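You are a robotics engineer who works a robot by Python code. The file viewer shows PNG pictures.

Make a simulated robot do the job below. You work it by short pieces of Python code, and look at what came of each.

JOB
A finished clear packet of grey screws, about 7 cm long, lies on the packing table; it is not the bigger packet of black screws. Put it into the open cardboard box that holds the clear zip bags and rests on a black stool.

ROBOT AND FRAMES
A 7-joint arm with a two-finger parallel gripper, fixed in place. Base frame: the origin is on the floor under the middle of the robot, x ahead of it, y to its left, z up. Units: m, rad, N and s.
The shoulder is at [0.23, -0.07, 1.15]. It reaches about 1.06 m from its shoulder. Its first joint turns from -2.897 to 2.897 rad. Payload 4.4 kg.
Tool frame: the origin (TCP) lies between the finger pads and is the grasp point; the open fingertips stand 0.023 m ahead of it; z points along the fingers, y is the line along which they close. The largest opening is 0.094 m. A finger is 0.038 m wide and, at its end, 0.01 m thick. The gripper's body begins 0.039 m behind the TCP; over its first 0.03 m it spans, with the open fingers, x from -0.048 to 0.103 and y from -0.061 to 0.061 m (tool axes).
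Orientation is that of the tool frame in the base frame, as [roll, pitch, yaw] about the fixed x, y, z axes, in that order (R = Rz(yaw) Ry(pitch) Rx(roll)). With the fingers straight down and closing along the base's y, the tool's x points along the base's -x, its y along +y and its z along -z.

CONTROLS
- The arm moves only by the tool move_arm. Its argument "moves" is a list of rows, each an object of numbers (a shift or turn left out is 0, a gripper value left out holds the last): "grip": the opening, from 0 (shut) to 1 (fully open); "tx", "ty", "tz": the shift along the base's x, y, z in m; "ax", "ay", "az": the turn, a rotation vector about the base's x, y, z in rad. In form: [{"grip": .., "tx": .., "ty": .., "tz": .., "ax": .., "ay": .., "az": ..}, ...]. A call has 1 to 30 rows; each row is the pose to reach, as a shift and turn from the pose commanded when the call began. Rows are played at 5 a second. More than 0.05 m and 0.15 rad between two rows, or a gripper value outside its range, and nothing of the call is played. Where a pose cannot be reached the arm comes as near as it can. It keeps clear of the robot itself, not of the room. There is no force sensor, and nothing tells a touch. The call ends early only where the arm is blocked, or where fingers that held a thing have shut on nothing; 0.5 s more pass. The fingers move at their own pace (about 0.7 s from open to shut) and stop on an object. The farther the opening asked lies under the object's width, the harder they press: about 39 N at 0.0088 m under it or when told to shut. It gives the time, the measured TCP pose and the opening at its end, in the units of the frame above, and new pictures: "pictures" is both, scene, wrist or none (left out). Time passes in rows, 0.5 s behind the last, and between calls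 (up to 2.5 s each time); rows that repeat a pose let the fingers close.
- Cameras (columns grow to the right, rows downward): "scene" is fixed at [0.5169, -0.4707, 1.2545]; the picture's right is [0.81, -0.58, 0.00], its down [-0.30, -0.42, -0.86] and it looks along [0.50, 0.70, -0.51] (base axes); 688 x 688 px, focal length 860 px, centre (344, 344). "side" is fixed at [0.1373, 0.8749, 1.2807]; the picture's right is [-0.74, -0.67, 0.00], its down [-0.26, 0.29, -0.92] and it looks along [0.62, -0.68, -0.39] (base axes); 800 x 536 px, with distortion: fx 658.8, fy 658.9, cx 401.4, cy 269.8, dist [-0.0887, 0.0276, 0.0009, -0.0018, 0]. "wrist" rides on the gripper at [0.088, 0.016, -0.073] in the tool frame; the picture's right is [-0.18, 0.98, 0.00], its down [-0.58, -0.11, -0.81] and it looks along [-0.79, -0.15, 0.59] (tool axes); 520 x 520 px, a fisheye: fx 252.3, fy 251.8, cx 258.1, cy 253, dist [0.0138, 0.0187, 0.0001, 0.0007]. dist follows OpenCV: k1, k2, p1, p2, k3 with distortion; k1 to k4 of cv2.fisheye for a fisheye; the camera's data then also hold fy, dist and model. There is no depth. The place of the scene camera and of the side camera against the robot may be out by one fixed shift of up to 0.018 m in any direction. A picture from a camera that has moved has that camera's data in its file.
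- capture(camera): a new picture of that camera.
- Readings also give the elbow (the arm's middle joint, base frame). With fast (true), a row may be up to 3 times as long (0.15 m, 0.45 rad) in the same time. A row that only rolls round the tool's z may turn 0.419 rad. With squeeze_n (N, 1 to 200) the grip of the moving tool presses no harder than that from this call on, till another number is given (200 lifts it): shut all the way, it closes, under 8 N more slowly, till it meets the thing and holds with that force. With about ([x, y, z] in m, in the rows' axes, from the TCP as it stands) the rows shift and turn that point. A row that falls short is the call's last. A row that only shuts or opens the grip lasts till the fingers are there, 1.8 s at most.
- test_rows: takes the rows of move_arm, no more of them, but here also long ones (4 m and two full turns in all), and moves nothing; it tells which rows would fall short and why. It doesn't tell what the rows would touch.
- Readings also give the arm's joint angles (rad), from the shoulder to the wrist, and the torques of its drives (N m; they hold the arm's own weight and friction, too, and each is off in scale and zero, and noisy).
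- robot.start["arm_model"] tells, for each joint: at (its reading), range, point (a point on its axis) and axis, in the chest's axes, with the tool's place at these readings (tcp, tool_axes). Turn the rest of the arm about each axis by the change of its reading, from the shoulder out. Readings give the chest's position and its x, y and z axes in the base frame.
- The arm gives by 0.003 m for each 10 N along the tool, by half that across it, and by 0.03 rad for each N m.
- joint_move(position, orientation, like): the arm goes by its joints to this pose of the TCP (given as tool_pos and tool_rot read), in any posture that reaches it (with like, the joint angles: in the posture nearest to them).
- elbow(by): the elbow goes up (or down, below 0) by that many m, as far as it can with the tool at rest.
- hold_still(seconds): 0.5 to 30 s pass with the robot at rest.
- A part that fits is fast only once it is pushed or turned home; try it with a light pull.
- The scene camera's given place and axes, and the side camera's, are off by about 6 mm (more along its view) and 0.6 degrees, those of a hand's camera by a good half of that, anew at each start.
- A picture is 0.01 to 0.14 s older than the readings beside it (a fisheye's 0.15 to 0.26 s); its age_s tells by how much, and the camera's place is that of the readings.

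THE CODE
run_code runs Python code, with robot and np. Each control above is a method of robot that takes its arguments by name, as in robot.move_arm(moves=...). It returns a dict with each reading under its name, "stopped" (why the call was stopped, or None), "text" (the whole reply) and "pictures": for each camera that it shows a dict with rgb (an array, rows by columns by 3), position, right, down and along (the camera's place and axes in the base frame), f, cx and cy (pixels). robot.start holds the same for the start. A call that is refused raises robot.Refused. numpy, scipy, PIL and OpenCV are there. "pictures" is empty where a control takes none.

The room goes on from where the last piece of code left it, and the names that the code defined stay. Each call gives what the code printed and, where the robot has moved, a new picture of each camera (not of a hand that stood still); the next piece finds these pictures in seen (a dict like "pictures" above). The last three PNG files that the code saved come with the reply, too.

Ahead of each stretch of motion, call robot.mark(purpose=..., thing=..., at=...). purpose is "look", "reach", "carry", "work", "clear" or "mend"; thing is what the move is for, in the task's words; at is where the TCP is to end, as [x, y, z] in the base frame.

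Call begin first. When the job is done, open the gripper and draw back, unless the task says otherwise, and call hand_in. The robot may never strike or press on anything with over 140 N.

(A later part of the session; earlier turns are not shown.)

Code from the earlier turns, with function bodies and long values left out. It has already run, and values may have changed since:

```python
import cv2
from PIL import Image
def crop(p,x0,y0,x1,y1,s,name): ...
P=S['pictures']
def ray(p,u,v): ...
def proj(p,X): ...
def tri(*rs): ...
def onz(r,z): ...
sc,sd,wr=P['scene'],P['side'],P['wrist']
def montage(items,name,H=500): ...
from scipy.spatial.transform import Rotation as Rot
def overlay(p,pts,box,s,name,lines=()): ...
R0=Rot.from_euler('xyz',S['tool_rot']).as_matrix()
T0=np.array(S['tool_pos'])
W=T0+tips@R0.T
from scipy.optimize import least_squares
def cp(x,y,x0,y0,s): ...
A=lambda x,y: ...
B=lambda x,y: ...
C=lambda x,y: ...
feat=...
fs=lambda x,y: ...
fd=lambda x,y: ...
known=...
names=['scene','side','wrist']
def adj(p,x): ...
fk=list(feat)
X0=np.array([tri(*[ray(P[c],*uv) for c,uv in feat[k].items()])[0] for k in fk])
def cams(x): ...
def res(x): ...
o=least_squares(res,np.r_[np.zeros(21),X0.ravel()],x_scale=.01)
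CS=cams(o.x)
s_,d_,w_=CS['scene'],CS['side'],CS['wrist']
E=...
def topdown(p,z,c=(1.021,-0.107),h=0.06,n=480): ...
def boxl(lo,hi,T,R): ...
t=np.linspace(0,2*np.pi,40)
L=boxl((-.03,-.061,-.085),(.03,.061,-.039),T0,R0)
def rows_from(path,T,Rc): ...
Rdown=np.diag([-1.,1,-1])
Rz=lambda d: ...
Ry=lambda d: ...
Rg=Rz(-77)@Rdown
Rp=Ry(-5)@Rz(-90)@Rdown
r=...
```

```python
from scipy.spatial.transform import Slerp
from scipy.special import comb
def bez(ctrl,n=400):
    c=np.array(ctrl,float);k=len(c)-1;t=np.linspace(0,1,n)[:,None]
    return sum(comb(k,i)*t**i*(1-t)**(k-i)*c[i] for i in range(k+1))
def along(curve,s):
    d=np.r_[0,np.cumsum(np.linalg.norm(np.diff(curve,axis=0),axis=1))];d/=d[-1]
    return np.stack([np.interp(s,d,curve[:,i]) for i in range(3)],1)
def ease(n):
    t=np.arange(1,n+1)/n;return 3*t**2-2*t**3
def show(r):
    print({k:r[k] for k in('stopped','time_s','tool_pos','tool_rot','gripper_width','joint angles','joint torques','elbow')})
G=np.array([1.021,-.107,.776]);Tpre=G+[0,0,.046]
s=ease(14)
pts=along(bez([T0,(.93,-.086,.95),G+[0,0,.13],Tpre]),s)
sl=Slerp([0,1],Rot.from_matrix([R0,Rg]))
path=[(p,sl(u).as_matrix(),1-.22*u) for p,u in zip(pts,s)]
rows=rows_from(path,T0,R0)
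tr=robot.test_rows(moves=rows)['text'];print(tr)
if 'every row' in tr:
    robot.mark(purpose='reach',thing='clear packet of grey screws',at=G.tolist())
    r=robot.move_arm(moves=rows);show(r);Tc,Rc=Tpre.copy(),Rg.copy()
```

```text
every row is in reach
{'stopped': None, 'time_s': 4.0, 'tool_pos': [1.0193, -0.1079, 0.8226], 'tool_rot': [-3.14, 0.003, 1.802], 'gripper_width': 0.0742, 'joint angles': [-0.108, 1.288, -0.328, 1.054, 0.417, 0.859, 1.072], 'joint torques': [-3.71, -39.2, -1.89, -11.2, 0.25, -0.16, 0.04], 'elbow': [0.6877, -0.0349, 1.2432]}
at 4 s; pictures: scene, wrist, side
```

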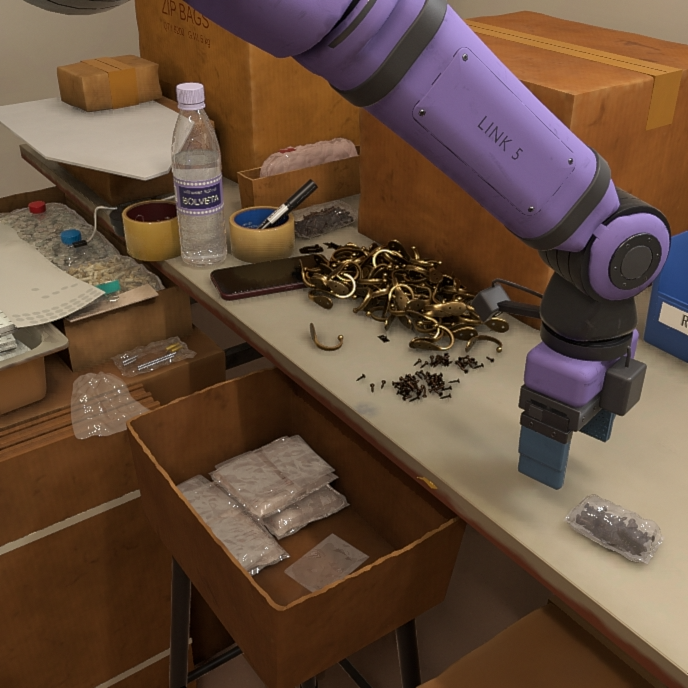

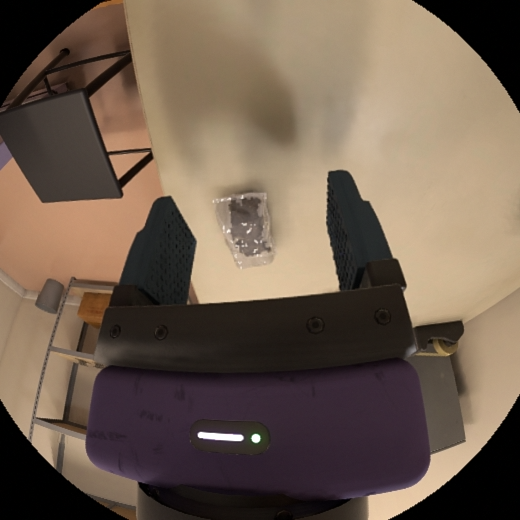

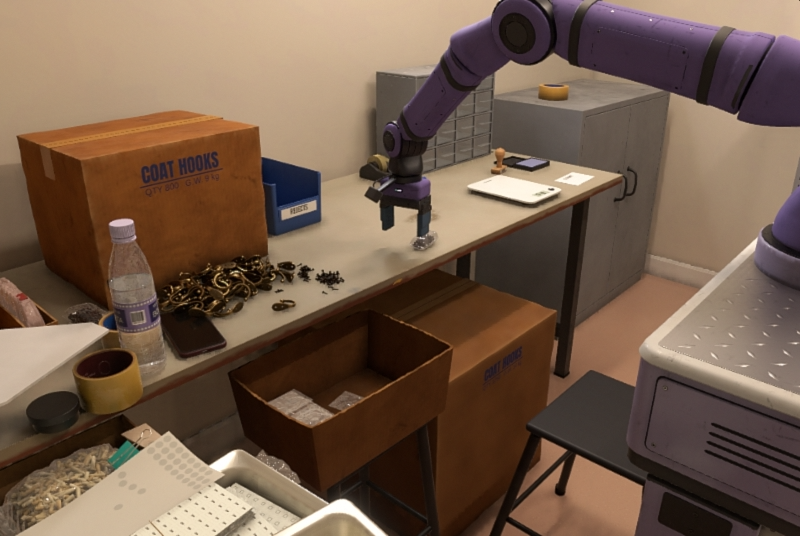

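```python
xw=o.x[12:18]
def fix(name,p,rd):
    if name!='wrist':
        q=dict(CS[name]);q['rgb']=p['rgb'];return q
    R=Rot.from_euler('xyz',rd['tool_rot']).as_matrix()@R0.T
    return adj(p,np.r_[R@xw[:3],R@xw[3:]])
old={k:fix(k,v,r) for k,v in seen.items()}
def grab():
    Q={}
    for n in names:
        c=robot.capture(camera=n);Q[n]=fix(n,c['pictures'][n],c if 'tool_rot' in c else r)
    print(c.get('time_s'),c.get('tool_pos'))
    return Q
Q=grab()
print(tri(ray(Q['scene'],615,528),ray(Q['wrist'],245,226),ray(Q['side'],425,241)))
c0=onz(ray(Q['scene'],615,528),0.761);print(c0)
Image.fromarray(np.vstack([np.hstack([topdown(D[n],0.761,c0[:2]) for n in ('scene','wrist','side')]) for D in(old,Q)])).save('a.png')
crop(Q['scene'],550,470,688,580,7,'b.png');crop(Q['wrist'],190,175,300,285,8,'c.png')
```

```text
None None
(array([ 1.0174, -0.1706,  0.7601]), [0.0022, 0.0018, 0.0017])
[ 1.0196 -0.1704  0.761 ]
at 4 s; pictures: a.png, b.png, c.png
```

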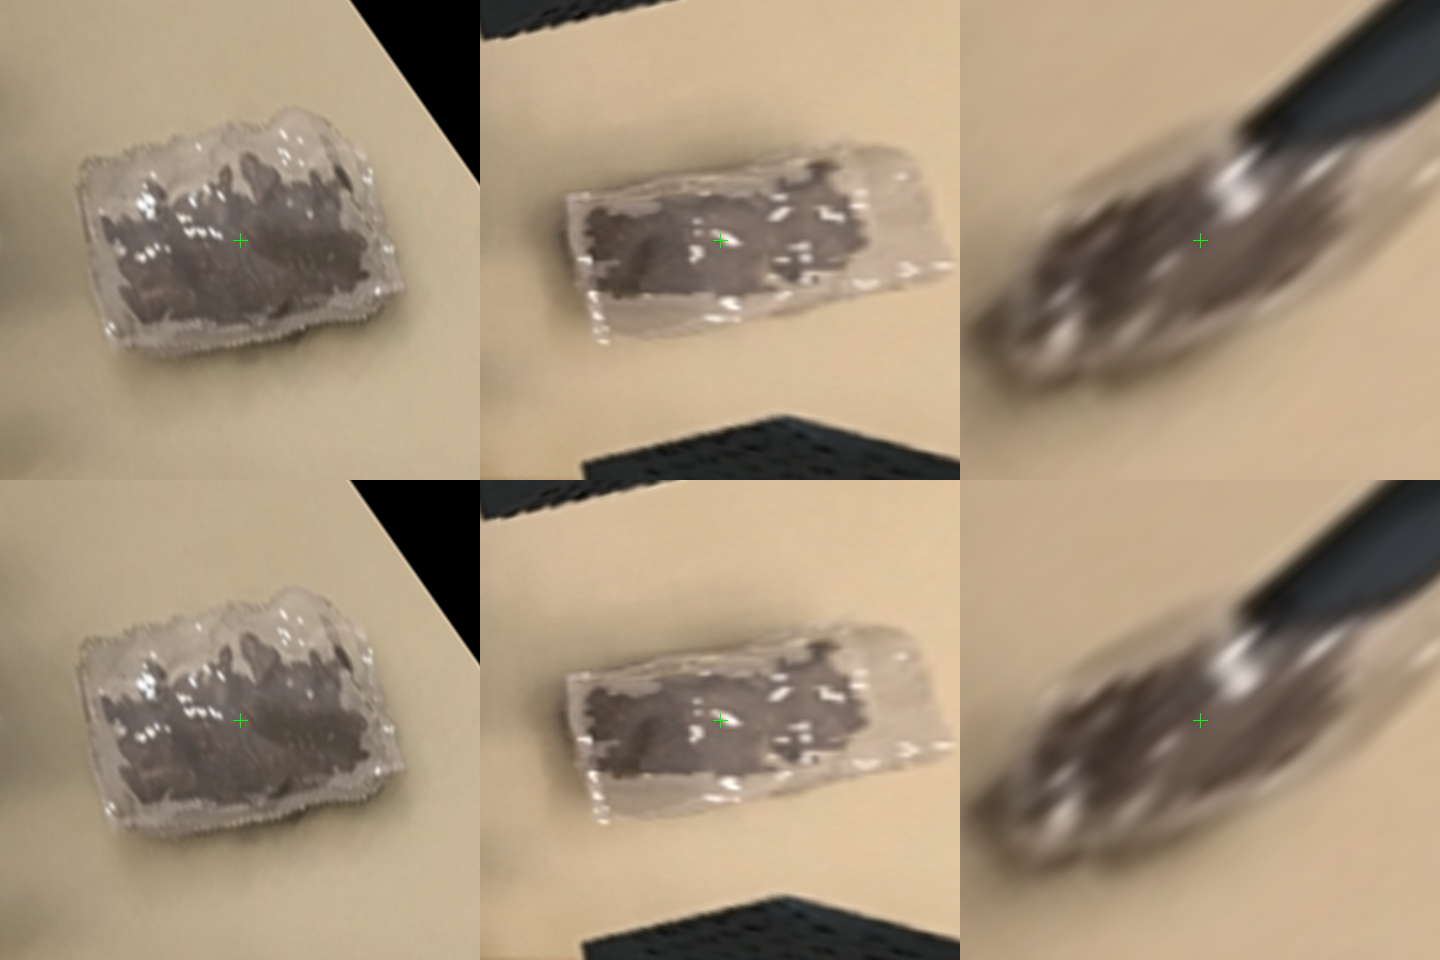

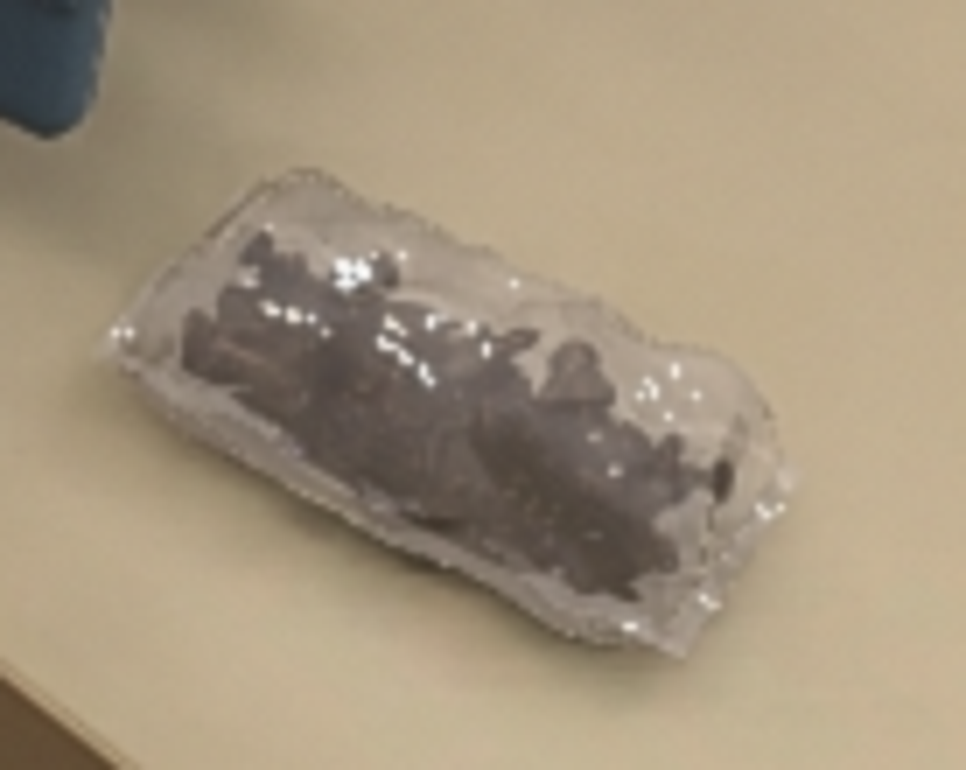

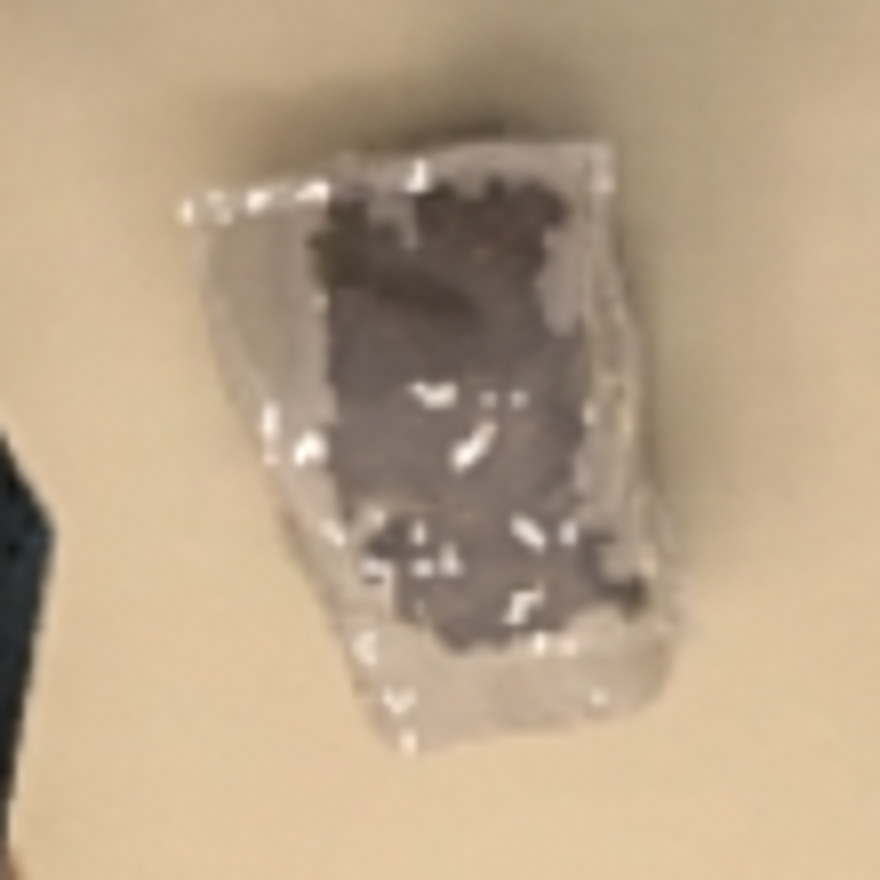

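```python
for a_,b_ in (((105,350),(178,212)),((683,655),(408,752)),((797,475),(685,625))):
    print(tri(ray(Q['scene'],*cp(*a_,550,470,7)),ray(Q['wrist'],*cp(*b_,190,175,8))))
G=np.array([1.019,-.170,.7775]);Rg=Rz(-78)@Rdown
s=ease(8)
pts=along(bez([Tc,(1.02,-.155,.822),G+[0,0,.035],G]),s)
sl=Slerp([0,1],Rot.from_matrix([Rc,Rg]))
rows=rows_from([(p,sl(u).as_matrix(),.78) for p,u in zip(pts,s)],Tc,Rc)
robot.mark(purpose='reach',thing='clear packet of grey screws',at=G.tolist())
r=robot.move_arm(moves=rows);show(r);Tc,Rc=G.copy(),Rg.copy()
```

```text
(array([ 0.9931, -0.1396,  0.7621]), [0.0007, 0.0007])
(array([ 1.0096, -0.2143,  0.7661]), [0.0051, 0.0051])
(array([ 1.0438, -0.2008,  0.7608]), [0.0004, 0.0004])
{'stopped': None, 'time_s': 6.1, 'tool_pos': [1.0188, -0.1714, 0.7788], 'tool_rot': [-3.139, 0.0, 1.783], 'gripper_width': 0.0742, 'joint angles': [-0.016, 1.372, -0.318, 0.979, 0.419, 0.848, 1.023], 'joint torques': [-3.03, -38.98, -1.03, -10.66, 0.29, -0.23, 0.13], 'elbow': [0.6945, -0.0766, 1.2014]}
at 6 s; pictures: scene, wrist, side
```

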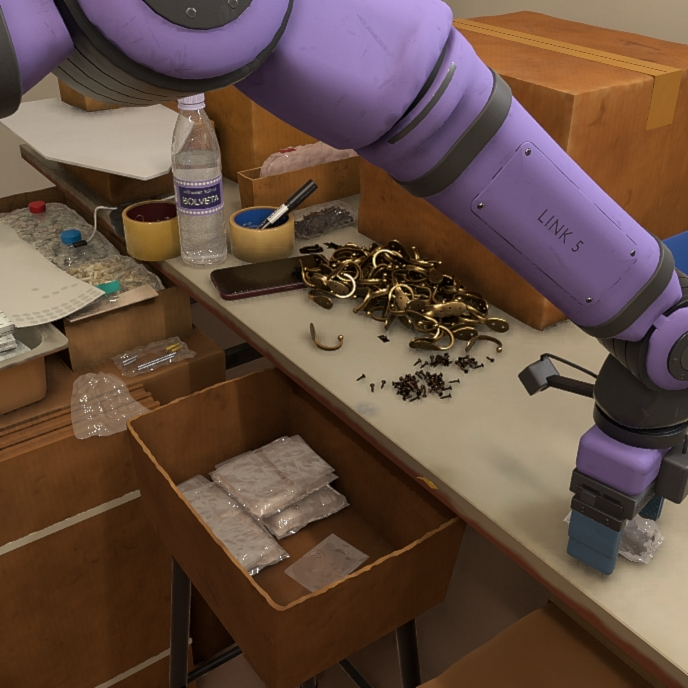

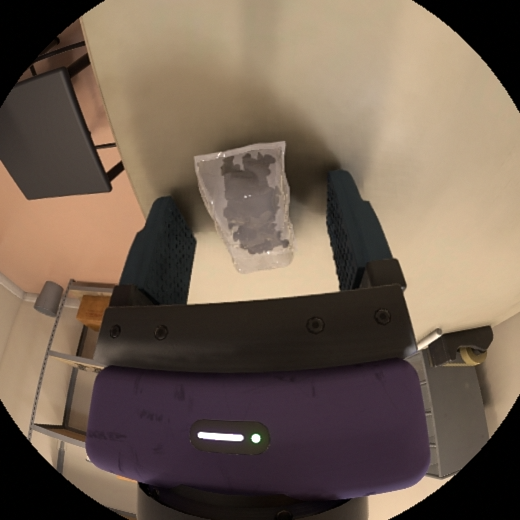

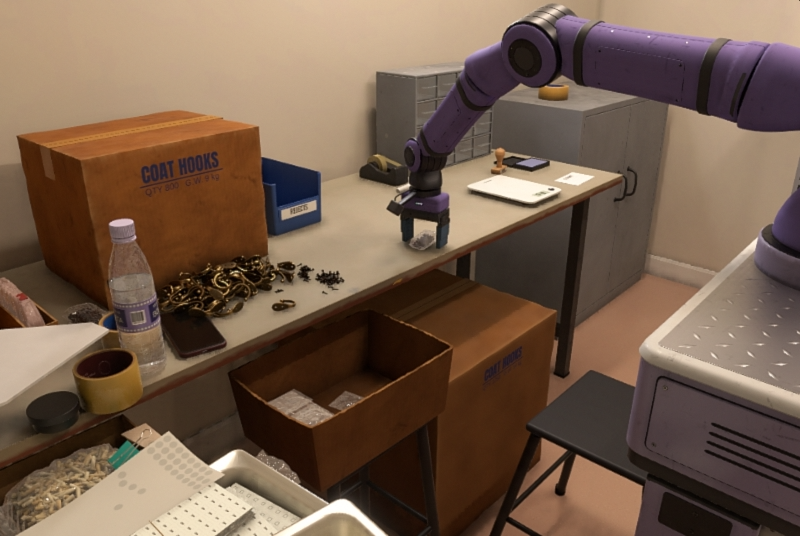

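```python
robot.mark(purpose='reach',thing='clear packet of grey screws',at=G.tolist())
r=robot.move_arm(moves=[{'grip':0}],squeeze_n=18);show(r)
```

```text
{'stopped': None, 'time_s': 8.8, 'tool_pos': [1.0178, -0.1709, 0.7774], 'tool_rot': [-3.139, 0.002, 1.783], 'gripper_width': 0.0345, 'joint angles': [-0.017, 1.37, -0.318, 0.983, 0.417, 0.845, 1.023], 'joint torques': [-3.63, -39.04, -0.62, -11.2, 0.22, -0.22, 0.09], 'elbow': [0.6954, -0.0747, 1.202]}
at 9 s; pictures: scene, wrist, side
```

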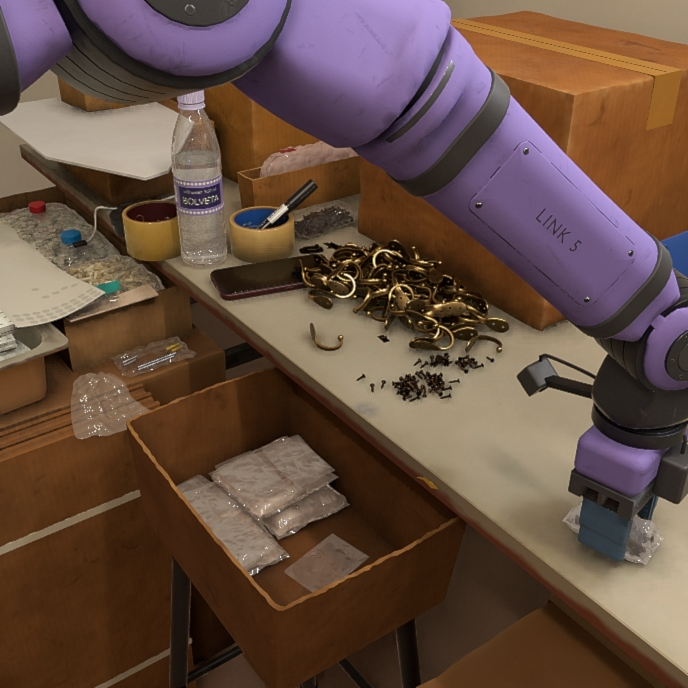

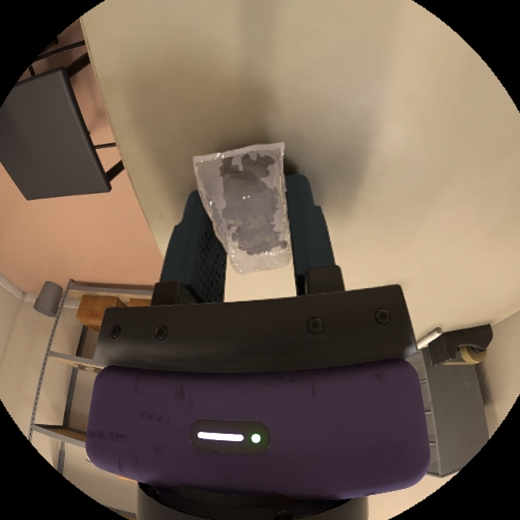

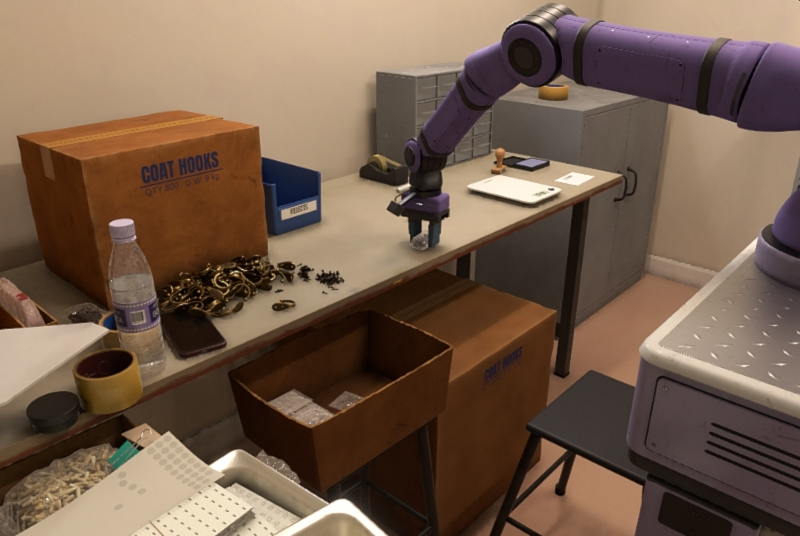

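```python
Rp=Rz(-88)@Rdown
Tb=np.array([.870,.080,.715]);Tput=np.array([.873,.080,.550])
cur=bez([Tc,Tc+[0,0,.115],(.89,-.03,.885),(.868,.08,.85),Tb])
s=ease(17);pts=along(cur,s);print(pts.round(3))
sl=Slerp([0,1],Rot.from_matrix([Rc,Rp]))
rows=rows_from([(p,sl(u).as_matrix(),0) for p,u in zip(pts,s)],Tc,Rc)
tr=robot.test_rows(moves=rows+rows_from([(Tput,Rp,0)],Tc,Rc))['text'];print(tr)
late=cur[200:];ok=late[late[:,2]<.80][:,0].max()<.89
if 'every row' in tr and ok:
    robot.mark(purpose='carry',thing='clear packet of grey screws',at=Tput.tolist())
    r=robot.move_arm(moves=rows);show(r);Tc,Rc=Tb.copy(),Rp.copy()
```

```text
[[ 1.019 -0.17   0.782]
 [ 1.018 -0.169  0.794]
 [ 1.014 -0.164  0.811]
 [ 1.005 -0.153  0.831]
 [ 0.99  -0.135  0.848]
 [ 0.971 -0.111  0.859]
 [ 0.951 -0.082  0.864]
 [ 0.931 -0.051  0.863]
 [ 0.912 -0.02   0.856]
 [ 0.896  0.011  0.843]
 [ 0.884  0.037  0.823]
 [ 0.876  0.058  0.799]
 [ 0.872  0.07   0.773]
 [ 0.87   0.077  0.75 ]
 [ 0.87   0.079  0.731]
 [ 0.87   0.08   0.719]
 [ 0.87   0.08   0.715]]
every row is in reach
{'stopped': None, 'time_s': 12.7, 'tool_pos': [0.8679, 0.0806, 0.7156], 'tool_rot': [3.138, 0.0, 1.611], 'gripper_width': 0.0345, 'joint angles': [-0.407, 1.264, -0.255, 1.504, 0.581, 0.445, 1.328], 'joint torques': [-3.58, -35.89, -0.8, -7.82, 0.24, -0.16, 0.03], 'elbow': [0.6562, 0.1004, 1.2535]}
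at 13 s; pictures: scene, wrist, side
```

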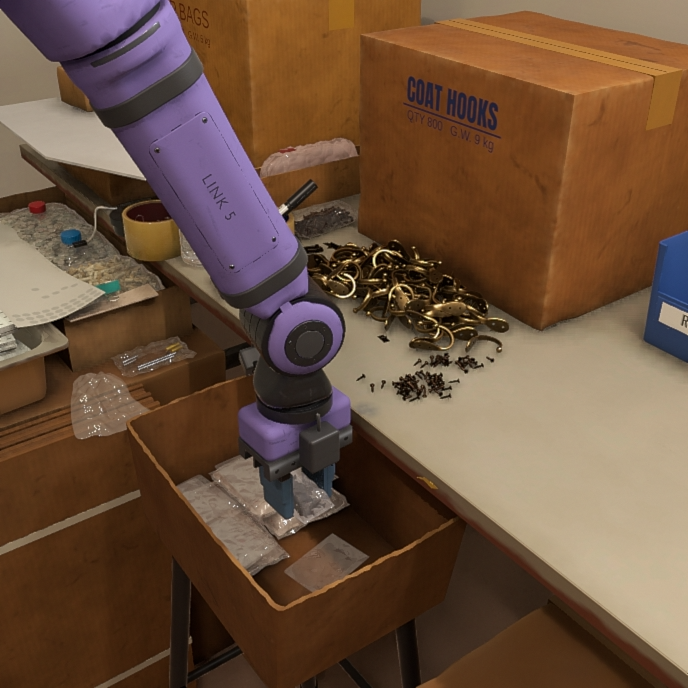

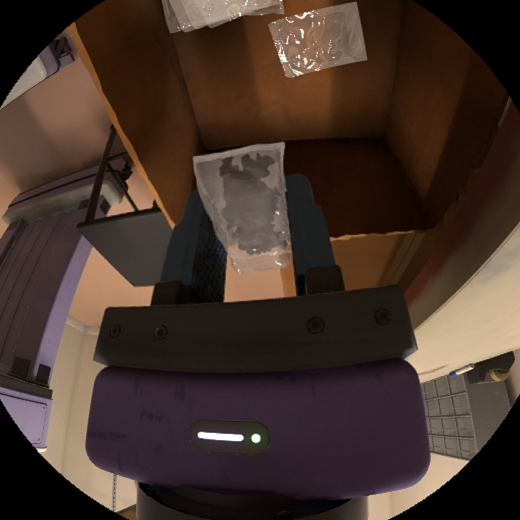

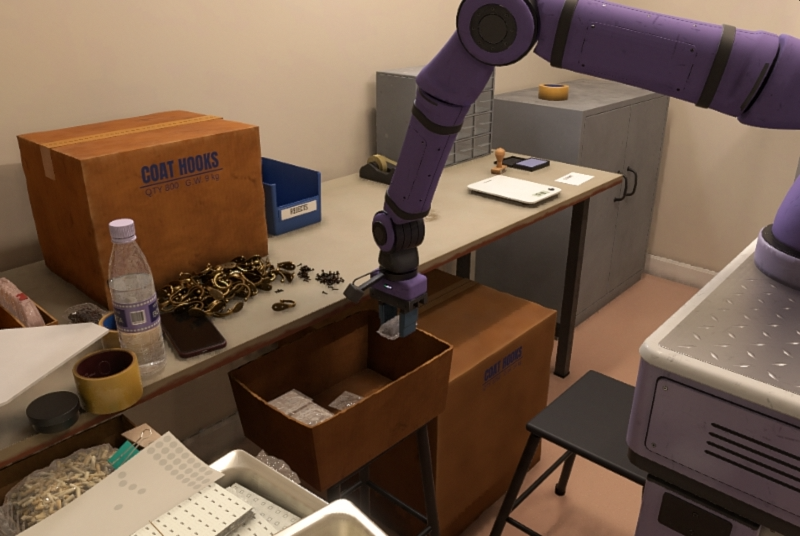

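```python
Q={k:fix(k,v,r) for k,v in seen.items()}
w2=Q['wrist']
for n,uv,others in (('a',(357,2),[ray(s_,*A(605,503)),ray(w_,*C(379,388)),ray(d_,*B(451,439))]),
                    ('b',(367,60),[ray(s_,*A(699,563)),ray(w_,*C(294,408)),ray(d_,*B(510,389))]),
                    ('c',(269,23),[ray(s_,*A(480,601)),ray(w_,*C(358,273))]),
                    ('d',(287,78),[ray(w_,*C(268,295))])):
    print(n,tri(ray(w2,*uv),*others))
print('floor corners',onz(ray(w2,386,138),.521),onz(ray(w2,205,149),.521))
print('rim',[onz(ray(w2,*q),.653) for q in((335,238),(420,231),(170,218),(125,140),(85,55))])
print('long bag',[onz(ray(w2,*q),.532) for q in((171,32),(284,13))])
print('table edge',[onz(ray(w2,*q),.75) for q in((425,315),(515,215))])
pk=[np.array([[Tput[0]+a*.02,Tput[1]+b*.037,.522] for a,b in((-1,-1),(1,-1),(1,1),(-1,1),(-1,-1))])]
overlay(w2,[],(60,0,520,330),2.4,'a.png',pk)
```

```text
a (array([0.9717, 0.1689, 0.5222]), [0.0031, 0.0014, 0.0012, 0.0009])
b (array([0.9832, 0.1118, 0.5225]), [0.0029, 0.0012, 0.0018, 0.0006])
c (array([0.8914, 0.152 , 0.5199]), [0.0024, 0.0017, 0.0015])
d (array([0.9029, 0.0945, 0.5193]), [0.0019, 0.0019])
floor corners [1.0205 0.016  0.521 ] [0.8011 0.0232 0.521 ]
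rim [array([ 0.9266, -0.0041,  0.653 ]), array([ 1.0098, -0.0045,  0.653 ]), array([0.7972, 0.0409, 0.653 ]), array([0.795 , 0.1129, 0.653 ]), array([0.7954, 0.1695, 0.653 ])]
long bag [array([0.807 , 0.1624, 0.532 ]), array([0.907 , 0.1596, 0.532 ])]
table edge [array([0.9506, 0.052 , 0.75  ]), array([0.9518, 0.1228, 0.75  ])]
at 13 s; pictures: a.png
```

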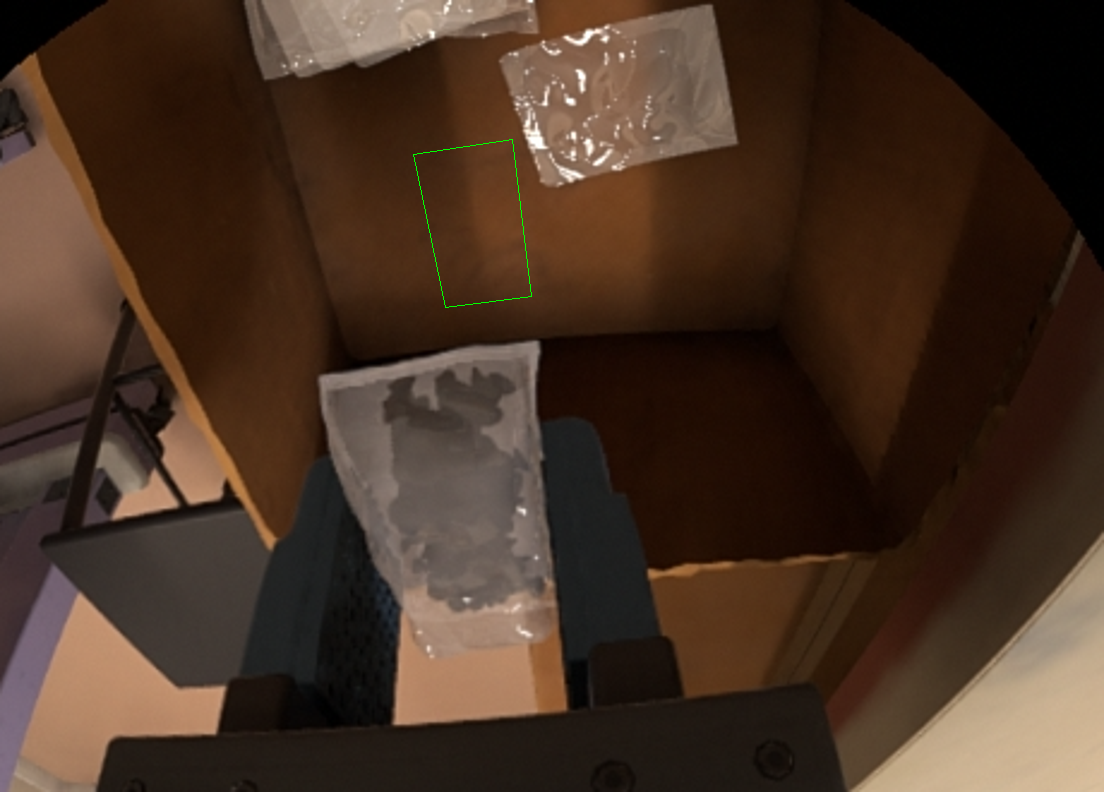

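```python
Tput=np.array([.874,.083,.548])
s=ease(10)
rows=rows_from([(Tc+(Tput-Tc)*u,Rc,0) for u in s],Tc,Rc)
robot.mark(purpose='carry',thing='clear packet of grey screws',at=Tput.tolist())
r=robot.move_arm(moves=rows);show(r);Tc=Tput.copy()
```

```text
{'stopped': None, 'time_s': 15.1, 'tool_pos': [0.8723, 0.0834, 0.5493], 'tool_rot': [3.138, 0.0, 1.611], 'gripper_width': 0.0345, 'joint angles': [-0.382, 1.613, -0.241, 1.166, 0.604, 0.426, 1.367], 'joint torques': [-2.92, -36.94, -0.82, -7.27, 0.45, -0.24, 0.0], 'elbow': [0.6652, 0.0939, 1.0889]}
at 15 s; pictures: scene, wrist, side
```

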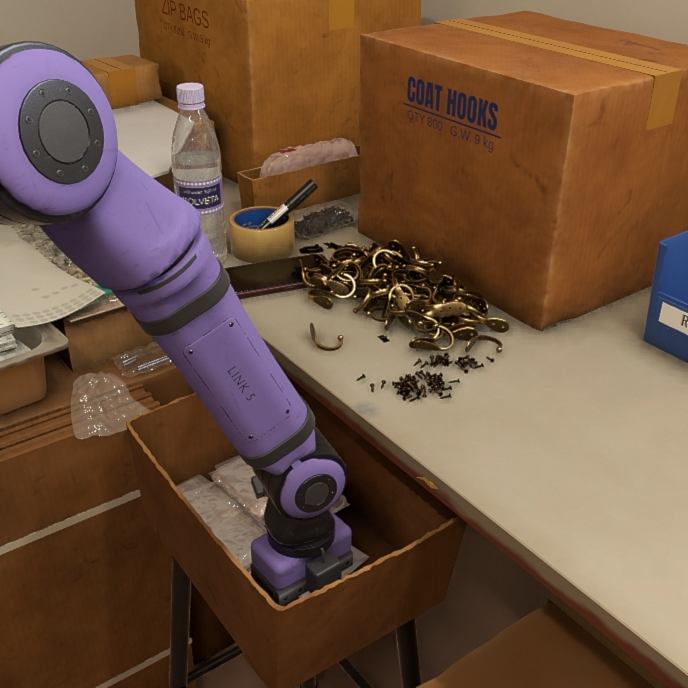

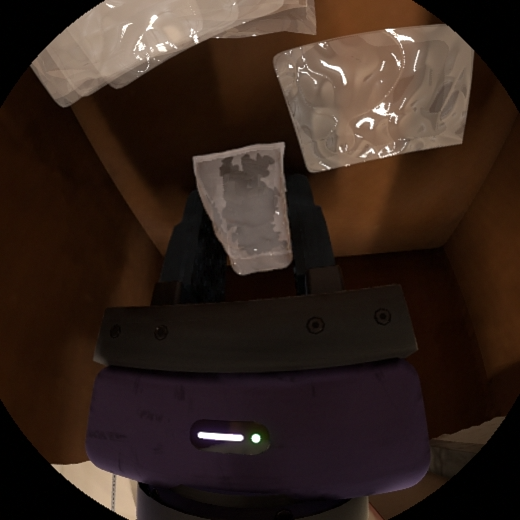

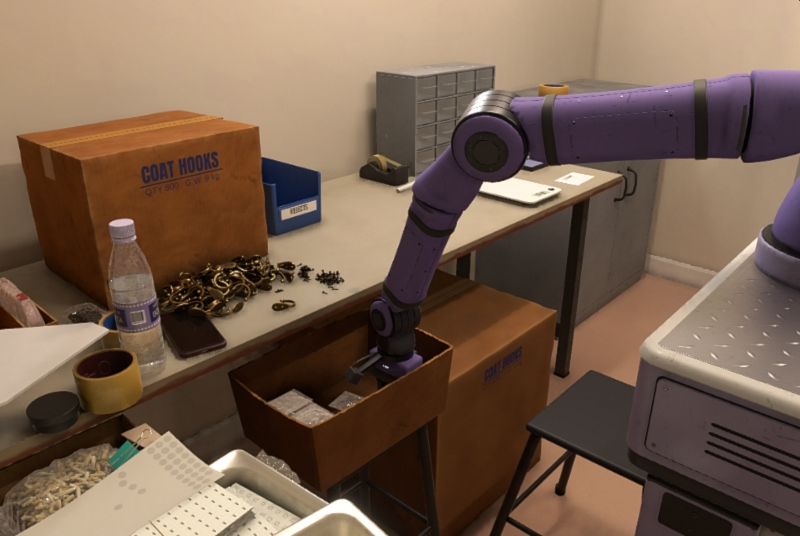

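```python
w3=fix('wrist',seen['wrist'],r)
for n,u2,u3 in (('b',(367,60),(462,143)),('c',(269,23),(273,56)),('d',(287,78),(309,173)),('floor corner',(386,138),(444,247))):
    print(n,tri(ray(w2,*u2),ray(w3,*u3)))
print(tri(ray(w3,309,173),ray(w_,*C(268,295))),tri(ray(w3,462,143),ray(s_,*A(699,563)),ray(d_,*B(510,389))))
```

```text
b (array([0.9872, 0.1104, 0.5202]), [0.0001, 0.0001])
c (array([0.8932, 0.1516, 0.5268]), [0.0001, 0.0001])
d (array([0.9045, 0.0935, 0.52  ]), [0.0001, 0.0001])
floor corner (array([1.0219, 0.0133, 0.5171]), [0.0008, 0.0008])
(array([0.9027, 0.0948, 0.5204]), [0.0019, 0.0019]) (array([0.9827, 0.1126, 0.5232]), [0.0012, 0.0004, 0.0008])
at 15 s; pictures: none, as the robot has not moved
```

```python
Tend=np.array([.850,.083,.850])
robot.mark(purpose='clear',thing='clear packet of grey screws',at=Tend.tolist())
s=ease(13);pts=along(bez([Tc,Tc+[0,0,.12],Tc+[0,0,.2],Tend]),s)
path=[(Tc,Rc,.64)]+[(p,Rc,.64+.36*np.clip((p[2]-.75)/.09,0,1)) for p in pts]
r=robot.move_arm(moves=rows_from(path,Tc,Rc));show(r);Tc=Tend.copy()
```

```text
{'stopped': None, 'time_s': 18.6, 'tool_pos': [0.8479, 0.0813, 0.8516], 'tool_rot': [3.14, 0.001, 1.61], 'gripper_width': 0.0938, 'joint angles': [-0.469, 1.002, -0.318, 1.698, 0.548, 0.529, 1.34], 'joint torques': [-3.85, -33.5, -1.5, -8.0, 0.34, -0.29, 0.21], 'elbow': [0.6058, 0.1044, 1.3707]}
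at 19 s; pictures: scene, wrist, side
```

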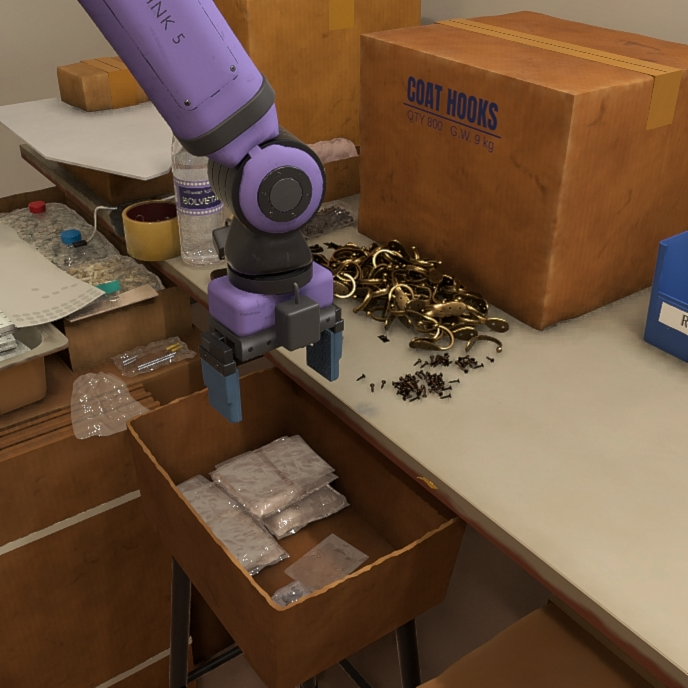

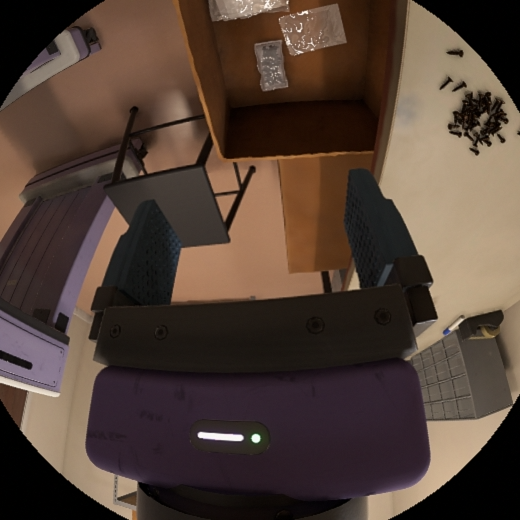

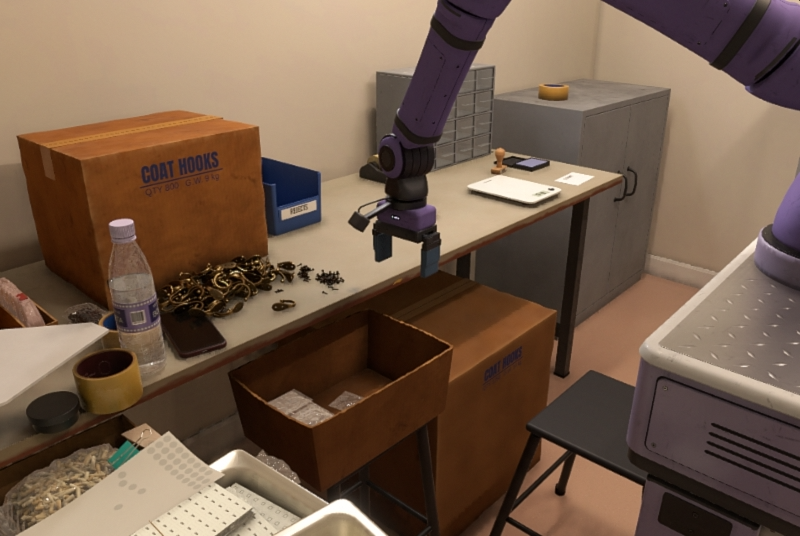

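Request:
hand_in()

```text
Handed in.
```

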